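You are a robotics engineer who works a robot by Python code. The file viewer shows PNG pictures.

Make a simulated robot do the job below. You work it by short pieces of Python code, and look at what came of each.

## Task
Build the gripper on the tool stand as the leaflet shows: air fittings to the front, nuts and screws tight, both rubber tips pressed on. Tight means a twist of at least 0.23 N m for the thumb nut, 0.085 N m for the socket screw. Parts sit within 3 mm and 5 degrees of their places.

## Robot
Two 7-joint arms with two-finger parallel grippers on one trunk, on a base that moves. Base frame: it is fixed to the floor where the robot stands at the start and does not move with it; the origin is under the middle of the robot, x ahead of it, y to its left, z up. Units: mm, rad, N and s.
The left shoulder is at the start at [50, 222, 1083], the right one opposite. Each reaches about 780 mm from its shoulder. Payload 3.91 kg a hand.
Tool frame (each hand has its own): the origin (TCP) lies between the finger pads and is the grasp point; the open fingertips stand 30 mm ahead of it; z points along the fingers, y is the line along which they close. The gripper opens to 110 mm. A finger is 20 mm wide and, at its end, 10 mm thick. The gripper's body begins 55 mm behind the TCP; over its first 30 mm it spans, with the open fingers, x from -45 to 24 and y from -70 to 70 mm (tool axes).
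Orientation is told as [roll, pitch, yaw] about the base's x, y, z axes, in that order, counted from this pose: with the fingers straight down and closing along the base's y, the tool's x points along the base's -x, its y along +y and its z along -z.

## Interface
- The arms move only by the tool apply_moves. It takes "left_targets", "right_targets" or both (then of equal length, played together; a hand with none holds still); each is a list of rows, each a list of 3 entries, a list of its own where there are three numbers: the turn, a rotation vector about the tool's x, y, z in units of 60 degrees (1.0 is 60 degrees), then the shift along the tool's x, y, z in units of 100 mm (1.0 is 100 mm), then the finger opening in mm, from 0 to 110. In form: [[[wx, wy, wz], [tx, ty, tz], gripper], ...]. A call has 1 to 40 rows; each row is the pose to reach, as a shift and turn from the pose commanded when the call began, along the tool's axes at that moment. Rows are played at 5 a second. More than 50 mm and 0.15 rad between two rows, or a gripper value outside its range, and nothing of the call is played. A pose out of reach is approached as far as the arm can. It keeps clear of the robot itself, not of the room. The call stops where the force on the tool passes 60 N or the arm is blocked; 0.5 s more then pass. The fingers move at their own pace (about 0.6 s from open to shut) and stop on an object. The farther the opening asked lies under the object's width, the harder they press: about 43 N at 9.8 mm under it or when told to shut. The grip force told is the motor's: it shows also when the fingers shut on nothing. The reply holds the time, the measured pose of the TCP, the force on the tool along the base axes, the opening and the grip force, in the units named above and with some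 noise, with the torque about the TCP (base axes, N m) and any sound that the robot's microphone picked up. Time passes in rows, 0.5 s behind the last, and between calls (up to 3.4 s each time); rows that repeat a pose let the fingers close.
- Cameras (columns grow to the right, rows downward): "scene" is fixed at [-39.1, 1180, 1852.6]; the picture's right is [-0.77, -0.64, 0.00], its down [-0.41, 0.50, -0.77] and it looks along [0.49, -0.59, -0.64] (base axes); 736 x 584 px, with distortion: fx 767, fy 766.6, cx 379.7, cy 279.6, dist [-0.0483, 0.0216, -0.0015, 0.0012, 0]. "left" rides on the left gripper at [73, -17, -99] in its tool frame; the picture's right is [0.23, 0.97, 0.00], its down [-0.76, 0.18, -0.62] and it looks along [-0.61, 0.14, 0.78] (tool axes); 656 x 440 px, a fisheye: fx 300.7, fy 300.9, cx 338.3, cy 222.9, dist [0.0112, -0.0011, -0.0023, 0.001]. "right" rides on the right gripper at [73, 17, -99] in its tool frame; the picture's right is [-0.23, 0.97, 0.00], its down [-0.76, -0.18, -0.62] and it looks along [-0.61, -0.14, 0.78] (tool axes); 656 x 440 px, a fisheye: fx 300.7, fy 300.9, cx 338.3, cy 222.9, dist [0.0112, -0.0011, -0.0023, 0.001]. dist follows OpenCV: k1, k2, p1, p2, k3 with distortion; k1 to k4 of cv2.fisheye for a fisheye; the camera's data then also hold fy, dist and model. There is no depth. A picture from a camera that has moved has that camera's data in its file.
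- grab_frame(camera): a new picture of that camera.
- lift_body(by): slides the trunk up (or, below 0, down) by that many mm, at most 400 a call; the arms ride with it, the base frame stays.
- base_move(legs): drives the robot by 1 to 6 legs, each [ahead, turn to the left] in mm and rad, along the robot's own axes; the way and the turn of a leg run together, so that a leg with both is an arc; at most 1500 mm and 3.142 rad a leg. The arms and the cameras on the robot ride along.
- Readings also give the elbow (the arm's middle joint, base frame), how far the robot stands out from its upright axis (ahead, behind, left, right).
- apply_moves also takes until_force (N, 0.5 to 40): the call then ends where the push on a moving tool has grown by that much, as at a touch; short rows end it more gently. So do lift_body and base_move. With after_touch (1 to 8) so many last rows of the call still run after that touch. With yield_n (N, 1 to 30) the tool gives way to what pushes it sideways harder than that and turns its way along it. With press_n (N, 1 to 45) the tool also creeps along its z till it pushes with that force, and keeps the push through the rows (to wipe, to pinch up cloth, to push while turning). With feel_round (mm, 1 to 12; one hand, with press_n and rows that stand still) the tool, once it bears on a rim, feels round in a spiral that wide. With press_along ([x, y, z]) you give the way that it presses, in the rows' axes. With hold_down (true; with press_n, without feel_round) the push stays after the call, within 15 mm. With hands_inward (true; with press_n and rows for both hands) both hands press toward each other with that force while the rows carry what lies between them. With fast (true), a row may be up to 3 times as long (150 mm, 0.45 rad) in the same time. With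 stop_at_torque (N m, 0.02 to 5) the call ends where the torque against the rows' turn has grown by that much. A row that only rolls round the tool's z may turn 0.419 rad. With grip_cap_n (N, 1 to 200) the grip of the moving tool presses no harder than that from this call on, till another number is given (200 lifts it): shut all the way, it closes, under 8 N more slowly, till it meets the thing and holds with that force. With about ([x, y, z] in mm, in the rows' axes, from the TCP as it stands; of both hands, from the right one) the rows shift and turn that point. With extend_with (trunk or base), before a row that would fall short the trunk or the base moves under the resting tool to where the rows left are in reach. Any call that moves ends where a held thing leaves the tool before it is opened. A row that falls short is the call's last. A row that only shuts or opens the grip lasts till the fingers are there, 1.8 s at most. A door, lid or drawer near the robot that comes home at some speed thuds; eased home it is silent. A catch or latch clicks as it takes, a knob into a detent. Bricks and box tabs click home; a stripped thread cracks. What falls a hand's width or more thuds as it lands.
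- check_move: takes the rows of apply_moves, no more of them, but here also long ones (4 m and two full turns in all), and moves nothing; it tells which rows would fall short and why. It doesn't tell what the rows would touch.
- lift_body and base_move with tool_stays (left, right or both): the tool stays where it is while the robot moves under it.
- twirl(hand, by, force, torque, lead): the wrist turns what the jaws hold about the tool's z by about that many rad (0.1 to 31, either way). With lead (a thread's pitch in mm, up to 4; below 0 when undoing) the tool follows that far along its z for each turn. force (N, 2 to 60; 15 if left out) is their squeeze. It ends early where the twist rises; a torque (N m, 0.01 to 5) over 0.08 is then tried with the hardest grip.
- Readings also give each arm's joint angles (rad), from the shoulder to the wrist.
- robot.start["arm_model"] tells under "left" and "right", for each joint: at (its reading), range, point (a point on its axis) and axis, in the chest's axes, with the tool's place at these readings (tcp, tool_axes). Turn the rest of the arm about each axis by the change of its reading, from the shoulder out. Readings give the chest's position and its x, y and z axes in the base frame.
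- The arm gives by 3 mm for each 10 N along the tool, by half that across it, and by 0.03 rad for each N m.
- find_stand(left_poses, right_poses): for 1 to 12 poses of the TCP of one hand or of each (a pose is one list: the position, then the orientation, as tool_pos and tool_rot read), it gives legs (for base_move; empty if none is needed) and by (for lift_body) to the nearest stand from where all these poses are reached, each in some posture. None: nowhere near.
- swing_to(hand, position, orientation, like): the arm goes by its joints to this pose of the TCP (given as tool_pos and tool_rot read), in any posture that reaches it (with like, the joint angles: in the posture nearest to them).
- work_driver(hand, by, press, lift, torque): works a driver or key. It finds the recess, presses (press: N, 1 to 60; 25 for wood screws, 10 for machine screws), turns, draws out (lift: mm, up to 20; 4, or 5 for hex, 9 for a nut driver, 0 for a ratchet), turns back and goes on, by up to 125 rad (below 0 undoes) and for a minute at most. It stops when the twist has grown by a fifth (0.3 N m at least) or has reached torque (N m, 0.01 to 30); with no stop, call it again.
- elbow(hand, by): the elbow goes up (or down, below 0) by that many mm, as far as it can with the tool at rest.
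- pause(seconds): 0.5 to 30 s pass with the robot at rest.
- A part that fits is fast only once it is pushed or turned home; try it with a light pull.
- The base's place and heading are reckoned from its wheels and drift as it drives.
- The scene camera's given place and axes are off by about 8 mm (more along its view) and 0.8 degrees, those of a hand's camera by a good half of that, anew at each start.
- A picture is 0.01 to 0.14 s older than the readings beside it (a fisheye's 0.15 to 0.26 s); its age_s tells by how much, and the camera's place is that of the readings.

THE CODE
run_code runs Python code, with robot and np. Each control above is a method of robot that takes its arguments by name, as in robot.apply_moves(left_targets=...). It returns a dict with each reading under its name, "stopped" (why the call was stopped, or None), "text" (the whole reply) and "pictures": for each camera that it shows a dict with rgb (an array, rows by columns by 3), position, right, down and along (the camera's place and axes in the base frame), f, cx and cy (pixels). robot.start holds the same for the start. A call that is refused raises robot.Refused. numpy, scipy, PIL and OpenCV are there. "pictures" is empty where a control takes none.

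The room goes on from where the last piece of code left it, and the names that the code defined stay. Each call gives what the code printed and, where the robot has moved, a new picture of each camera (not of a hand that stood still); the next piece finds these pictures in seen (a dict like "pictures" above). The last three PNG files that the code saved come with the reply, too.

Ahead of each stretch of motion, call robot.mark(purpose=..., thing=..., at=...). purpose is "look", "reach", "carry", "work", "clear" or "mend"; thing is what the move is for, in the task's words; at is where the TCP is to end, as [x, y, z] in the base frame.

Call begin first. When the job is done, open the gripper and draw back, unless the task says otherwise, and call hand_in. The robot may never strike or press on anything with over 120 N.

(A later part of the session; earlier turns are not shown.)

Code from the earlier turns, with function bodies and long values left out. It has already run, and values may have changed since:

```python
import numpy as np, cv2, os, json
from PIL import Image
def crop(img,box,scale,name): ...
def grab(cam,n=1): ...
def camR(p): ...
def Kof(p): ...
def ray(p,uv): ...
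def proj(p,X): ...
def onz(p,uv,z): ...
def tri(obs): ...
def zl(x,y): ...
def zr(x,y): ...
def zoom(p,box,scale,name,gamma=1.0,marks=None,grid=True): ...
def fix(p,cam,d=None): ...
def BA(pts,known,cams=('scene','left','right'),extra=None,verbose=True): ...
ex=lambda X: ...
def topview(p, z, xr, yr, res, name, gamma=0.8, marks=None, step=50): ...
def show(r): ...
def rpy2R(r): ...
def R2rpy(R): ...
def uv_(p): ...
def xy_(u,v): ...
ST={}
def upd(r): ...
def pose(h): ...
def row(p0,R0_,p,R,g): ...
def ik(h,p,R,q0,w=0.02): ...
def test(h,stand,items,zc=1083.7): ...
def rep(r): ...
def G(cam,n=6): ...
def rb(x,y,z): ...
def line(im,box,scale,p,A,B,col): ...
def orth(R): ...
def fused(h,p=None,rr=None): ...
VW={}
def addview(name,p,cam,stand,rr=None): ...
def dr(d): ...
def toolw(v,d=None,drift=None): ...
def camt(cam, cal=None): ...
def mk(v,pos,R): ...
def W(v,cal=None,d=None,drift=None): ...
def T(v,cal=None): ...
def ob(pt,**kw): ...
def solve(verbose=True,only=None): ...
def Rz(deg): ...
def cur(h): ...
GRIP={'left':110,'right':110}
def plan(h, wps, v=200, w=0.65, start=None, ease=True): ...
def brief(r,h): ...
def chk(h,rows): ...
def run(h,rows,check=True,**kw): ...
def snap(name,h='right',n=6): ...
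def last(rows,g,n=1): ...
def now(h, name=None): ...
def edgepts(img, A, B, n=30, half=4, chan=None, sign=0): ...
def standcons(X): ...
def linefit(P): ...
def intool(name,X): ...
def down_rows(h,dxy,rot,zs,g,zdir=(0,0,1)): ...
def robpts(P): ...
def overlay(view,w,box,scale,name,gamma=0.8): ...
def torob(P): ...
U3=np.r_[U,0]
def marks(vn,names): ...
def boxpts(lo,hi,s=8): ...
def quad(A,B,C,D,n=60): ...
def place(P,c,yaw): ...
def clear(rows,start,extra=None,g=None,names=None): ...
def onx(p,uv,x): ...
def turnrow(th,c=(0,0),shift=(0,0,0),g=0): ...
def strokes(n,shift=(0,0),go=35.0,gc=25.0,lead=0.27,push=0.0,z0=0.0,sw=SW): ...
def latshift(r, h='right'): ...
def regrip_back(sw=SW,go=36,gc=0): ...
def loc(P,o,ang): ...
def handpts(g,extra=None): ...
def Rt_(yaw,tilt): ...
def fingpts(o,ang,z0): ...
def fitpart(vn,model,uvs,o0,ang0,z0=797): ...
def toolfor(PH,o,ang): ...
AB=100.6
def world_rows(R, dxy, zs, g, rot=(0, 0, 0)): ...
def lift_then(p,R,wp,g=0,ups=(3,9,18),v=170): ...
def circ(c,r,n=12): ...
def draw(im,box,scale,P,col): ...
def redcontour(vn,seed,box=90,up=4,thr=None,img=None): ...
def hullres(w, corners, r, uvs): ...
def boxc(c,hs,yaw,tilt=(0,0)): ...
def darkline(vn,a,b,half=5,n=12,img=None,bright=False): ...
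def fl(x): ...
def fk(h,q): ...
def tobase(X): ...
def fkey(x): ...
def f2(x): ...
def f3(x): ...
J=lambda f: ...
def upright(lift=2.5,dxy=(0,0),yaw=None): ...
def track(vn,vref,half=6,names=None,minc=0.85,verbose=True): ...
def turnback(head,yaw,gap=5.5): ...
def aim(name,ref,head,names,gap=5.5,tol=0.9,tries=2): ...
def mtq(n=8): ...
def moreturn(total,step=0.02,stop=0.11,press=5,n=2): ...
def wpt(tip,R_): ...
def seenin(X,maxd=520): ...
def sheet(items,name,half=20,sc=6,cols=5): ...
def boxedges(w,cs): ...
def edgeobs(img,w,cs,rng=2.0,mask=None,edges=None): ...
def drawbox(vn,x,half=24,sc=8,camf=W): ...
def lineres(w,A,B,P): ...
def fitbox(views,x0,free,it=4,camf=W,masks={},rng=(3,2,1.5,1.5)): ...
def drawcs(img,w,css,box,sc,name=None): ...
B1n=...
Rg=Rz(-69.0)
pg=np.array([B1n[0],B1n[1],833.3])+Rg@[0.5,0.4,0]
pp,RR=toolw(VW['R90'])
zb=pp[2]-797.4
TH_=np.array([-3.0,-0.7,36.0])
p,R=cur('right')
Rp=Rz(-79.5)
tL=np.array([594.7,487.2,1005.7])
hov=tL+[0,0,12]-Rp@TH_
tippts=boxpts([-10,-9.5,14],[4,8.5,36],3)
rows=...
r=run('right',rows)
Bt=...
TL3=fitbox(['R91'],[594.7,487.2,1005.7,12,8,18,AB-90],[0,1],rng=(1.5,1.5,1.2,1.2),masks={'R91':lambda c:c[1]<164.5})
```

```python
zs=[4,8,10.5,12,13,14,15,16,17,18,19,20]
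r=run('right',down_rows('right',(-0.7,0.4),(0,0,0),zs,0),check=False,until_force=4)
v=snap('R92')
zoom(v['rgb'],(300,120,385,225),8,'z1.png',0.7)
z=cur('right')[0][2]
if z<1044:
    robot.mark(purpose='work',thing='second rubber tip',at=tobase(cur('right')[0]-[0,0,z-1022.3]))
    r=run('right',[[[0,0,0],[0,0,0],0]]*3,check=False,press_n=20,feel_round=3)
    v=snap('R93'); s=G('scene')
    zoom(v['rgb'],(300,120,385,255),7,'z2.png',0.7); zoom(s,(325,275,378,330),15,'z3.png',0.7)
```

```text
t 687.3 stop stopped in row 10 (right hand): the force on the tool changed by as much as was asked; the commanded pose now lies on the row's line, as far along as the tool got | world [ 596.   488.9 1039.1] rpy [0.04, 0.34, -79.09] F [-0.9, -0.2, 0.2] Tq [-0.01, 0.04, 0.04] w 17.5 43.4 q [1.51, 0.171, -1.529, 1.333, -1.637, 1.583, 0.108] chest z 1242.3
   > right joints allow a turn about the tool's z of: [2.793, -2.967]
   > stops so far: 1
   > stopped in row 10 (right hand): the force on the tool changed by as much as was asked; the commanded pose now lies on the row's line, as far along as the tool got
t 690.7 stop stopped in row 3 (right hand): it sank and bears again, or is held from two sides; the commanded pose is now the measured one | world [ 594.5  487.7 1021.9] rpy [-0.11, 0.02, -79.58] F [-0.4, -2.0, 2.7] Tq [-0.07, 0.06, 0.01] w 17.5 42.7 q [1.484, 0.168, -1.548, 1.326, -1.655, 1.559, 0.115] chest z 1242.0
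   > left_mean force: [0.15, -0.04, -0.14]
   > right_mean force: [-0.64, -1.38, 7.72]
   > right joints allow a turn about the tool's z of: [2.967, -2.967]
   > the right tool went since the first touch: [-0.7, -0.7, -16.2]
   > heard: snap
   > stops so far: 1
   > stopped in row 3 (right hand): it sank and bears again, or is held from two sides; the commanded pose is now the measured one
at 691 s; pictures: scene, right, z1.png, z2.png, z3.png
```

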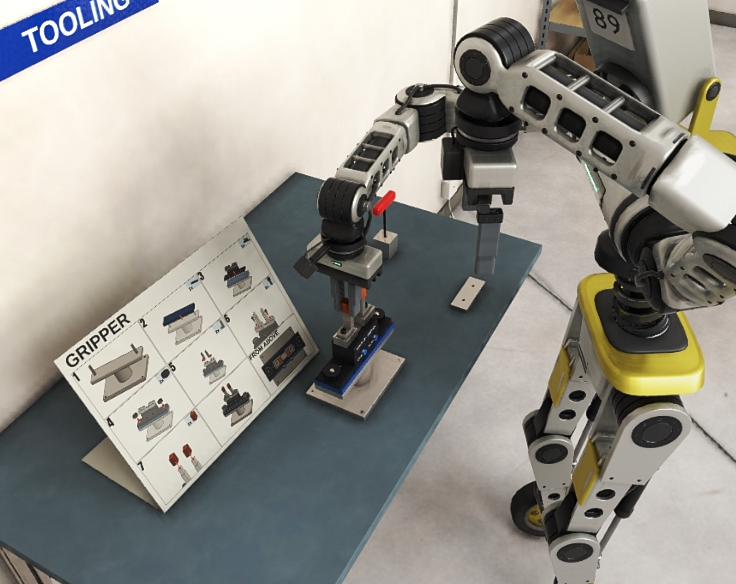

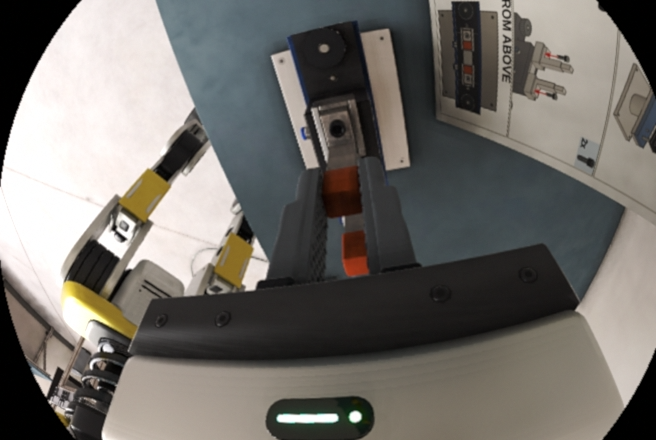

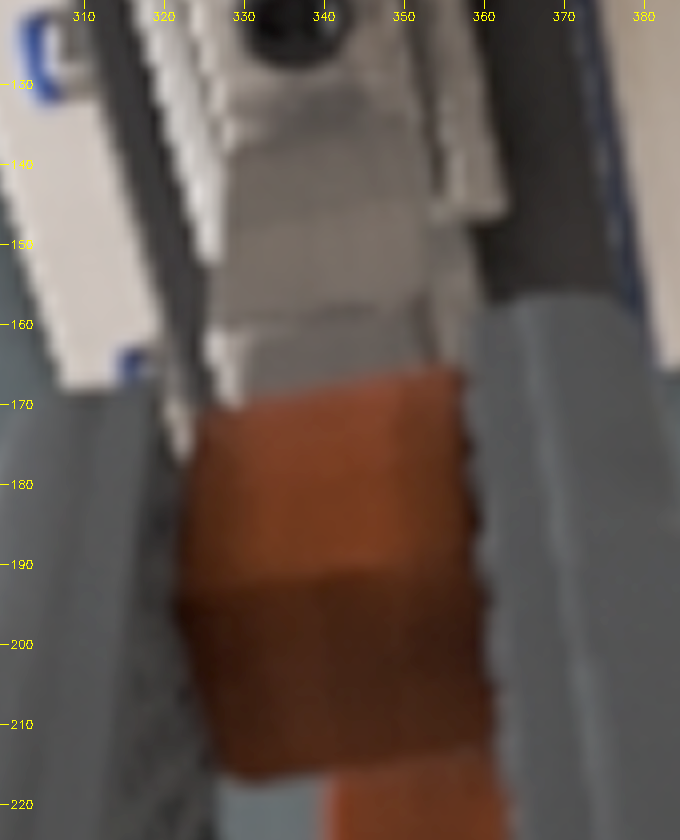

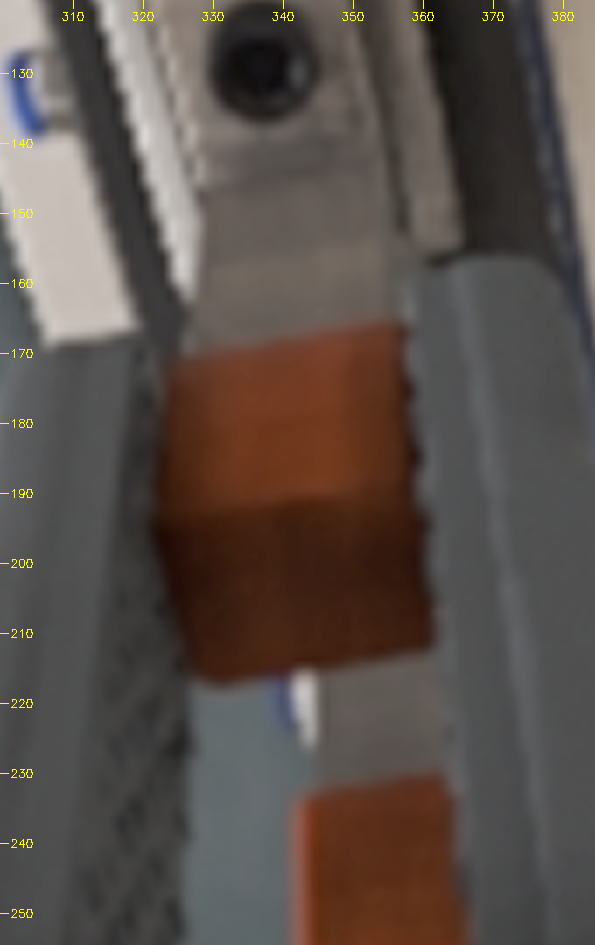

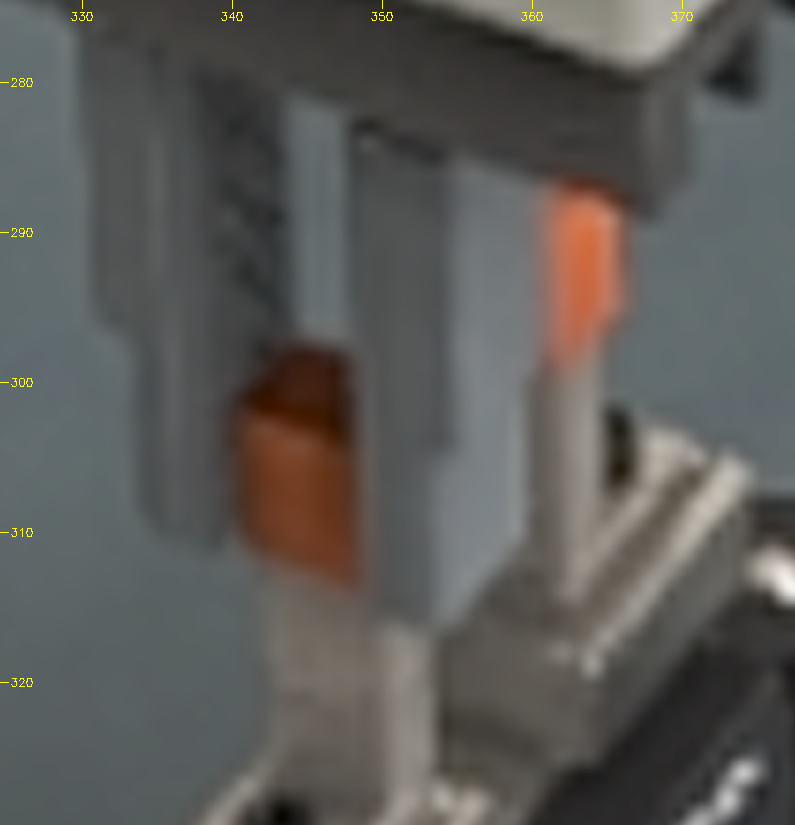

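```python
z0=cur('right')[0][2]
r=run('right',down_rows('right',(0,0),(0,0,0),[-0.9,-1.6,-1.6,-1.6],0),check=False)
dz=cur('right')[0][2]-z0; fz=r['right_mean force'][2]; print(dz,fz)
if fz<-3 and dz<0.6:
    p,R=cur('right'); pE=np.array([520.,470,1150])
    robot.mark(purpose='clear',thing='second rubber tip',at=tobase(pE))
    GRIP['right']=32
    rows=[[[0,0,0],[0,0,0.011],24],[[0,0,0],[0,0,0.011],32]]+plan('right',[(p+[0,0,40],R,36),(pE,R,80)],v=150)
    GRIP['right']=0
    clear(rows[3:],(p,R),names=['fL','fR','tipR','leaflet'])
    r=run('right',rows)
    v=snap('R94'); s=G('scene')
    zoom(s,(295,270,420,430),6,'z1.png',0.8)
    zoom(v['rgb'],(330,20,520,210),5,'z2.png',0.7)
```

```text
t 691.5 stop None | world [ 594.5  487.8 1021.9] rpy [-0.2, -0.08, -79.56] F [-1.6, -1.2, -6.3] Tq [-0.05, 0.06, 0.04] w 17.5 42.5 q [1.484, 0.169, -1.548, 1.328, -1.653, 1.56, 0.115] chest z 1242.2
   > left_mean force: [0.29, 0.16, -0.05]
   > right_mean force: [-2.7, -1.14, -6.49]
   > right joints allow a turn about the tool's z of: [2.967, -2.967]
   > stops so far: 1
0.0013953377151665336 -6.49
clearance 6 {'fL': (28, 0), 'fR': (40, 0), 'tipR': (35, 0), 'leaflet': (178, 0)}
t 694.0 stop None | world [ 518.8  469.9 1153.8] rpy [-0.23, 0.05, -79.56] F [-0.9, 0.2, -0.3] Tq [-0.01, 0.02, -0.03] w 79.8 0.0 q [1.719, 0.117, -1.415, 1.496, -1.431, 1.751, 0.36] chest z 1242.4
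   > right joints allow a turn about the tool's z of: [2.618, -3.316]
   > stops so far: 1
at 694 s; pictures: scene, right, z1.png, z2.png
```

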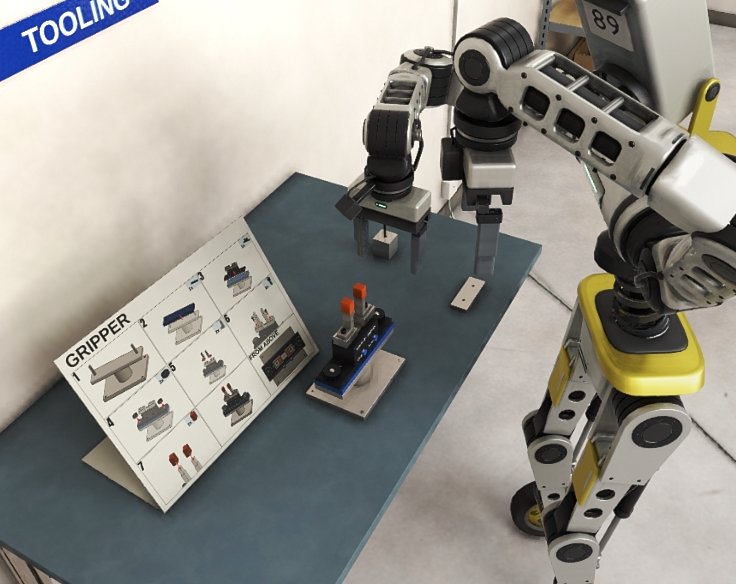

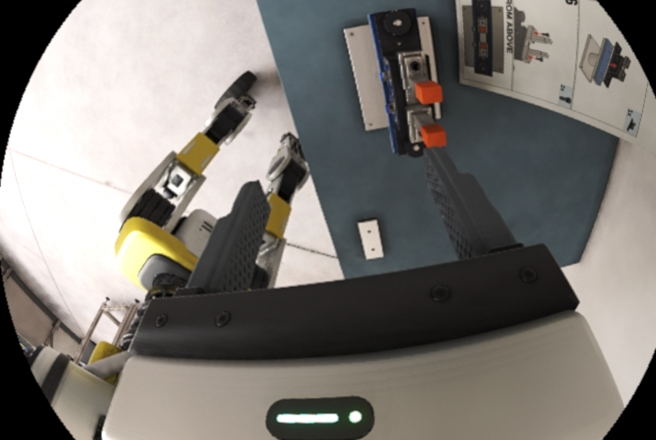

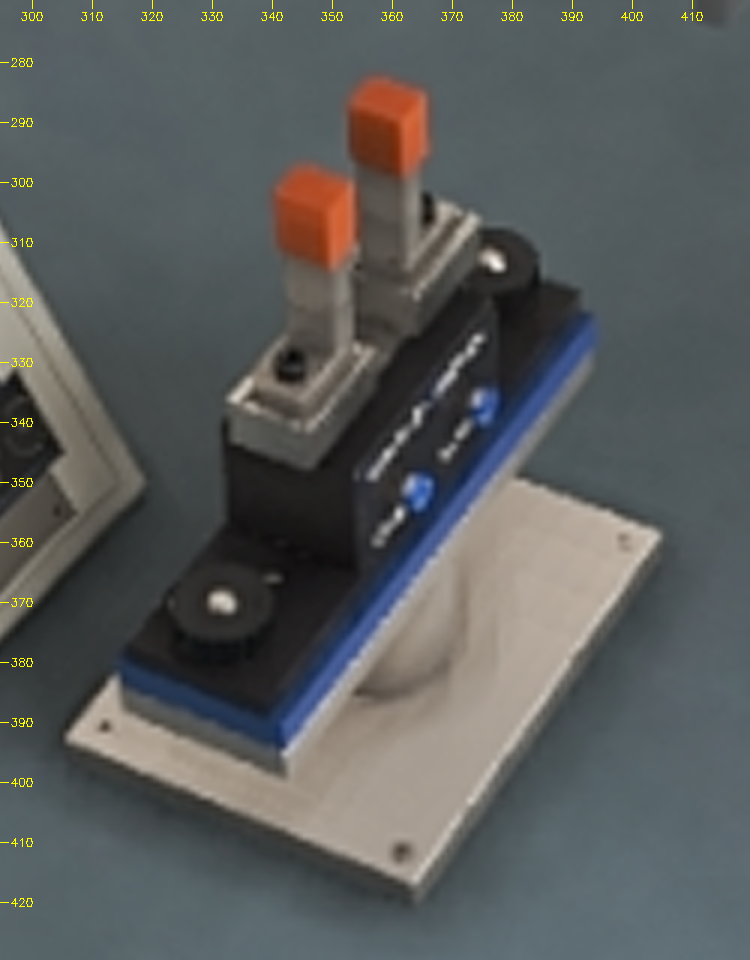

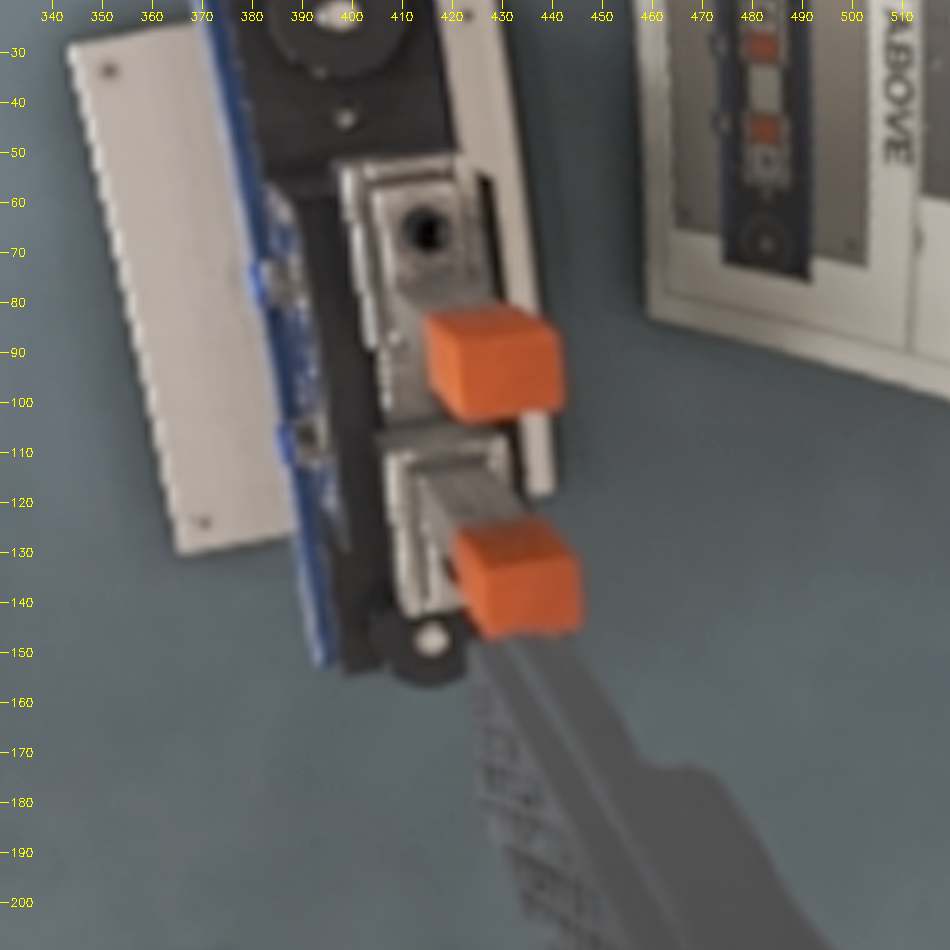

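```python
l=G('left'); Image.fromarray(l['rgb']).save('z1.png')
a=VW['S0']['rgb']; b=s['rgb']
Image.fromarray(np.hstack([zoom(a,(40,160,560,540),1.3,None,grid=False),zoom(b,(40,160,560,540),1.3,None,grid=False)])).save('z2.png')
for c0 in ([602.6,446,1009,18,14,22,AB-90],[594.7,487.2,1009,18,14,22,AB-90]):
    fitbox(['R94','S0x'] if False else ['R94'],c0,[0,1,6],rng=(2.5,2,1.5,1.5))
print(ST['left_gripper_width'],ST['right_gripper_width'])
```

```text
box [602.23, 445.29, 1009.0, 18.0, 14.0, 22.0, 7.8] n 26 med 0.24
box [593.87, 486.32, 1009.0, 18.0, 14.0, 22.0, 9.57] n 28 med 0.28
110.1 79.8
at 694 s; pictures: z1.png, z2.png
```

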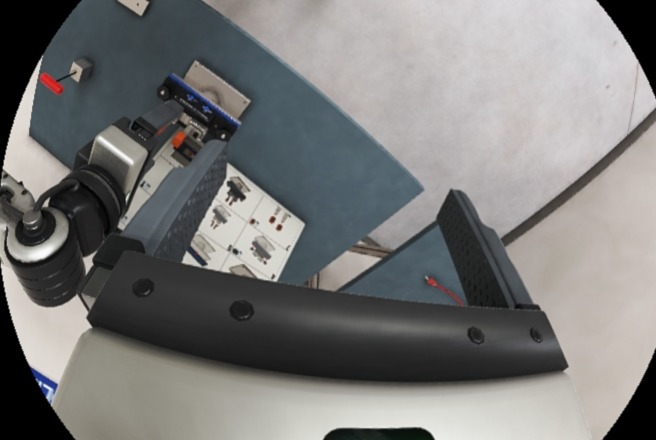

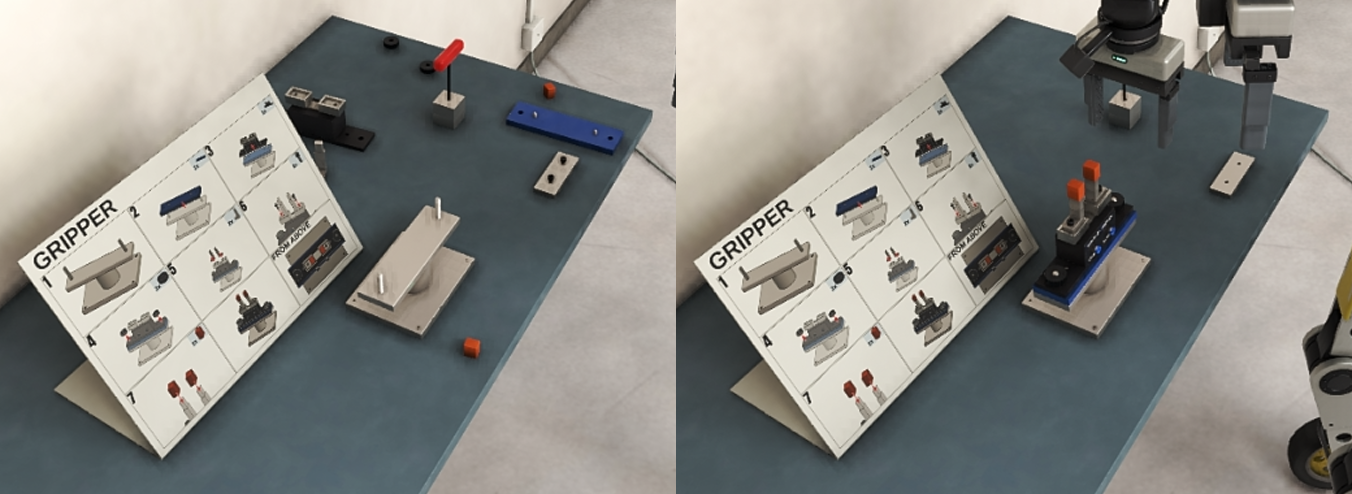

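Request:
hand_in()

```text
Handed in.
```

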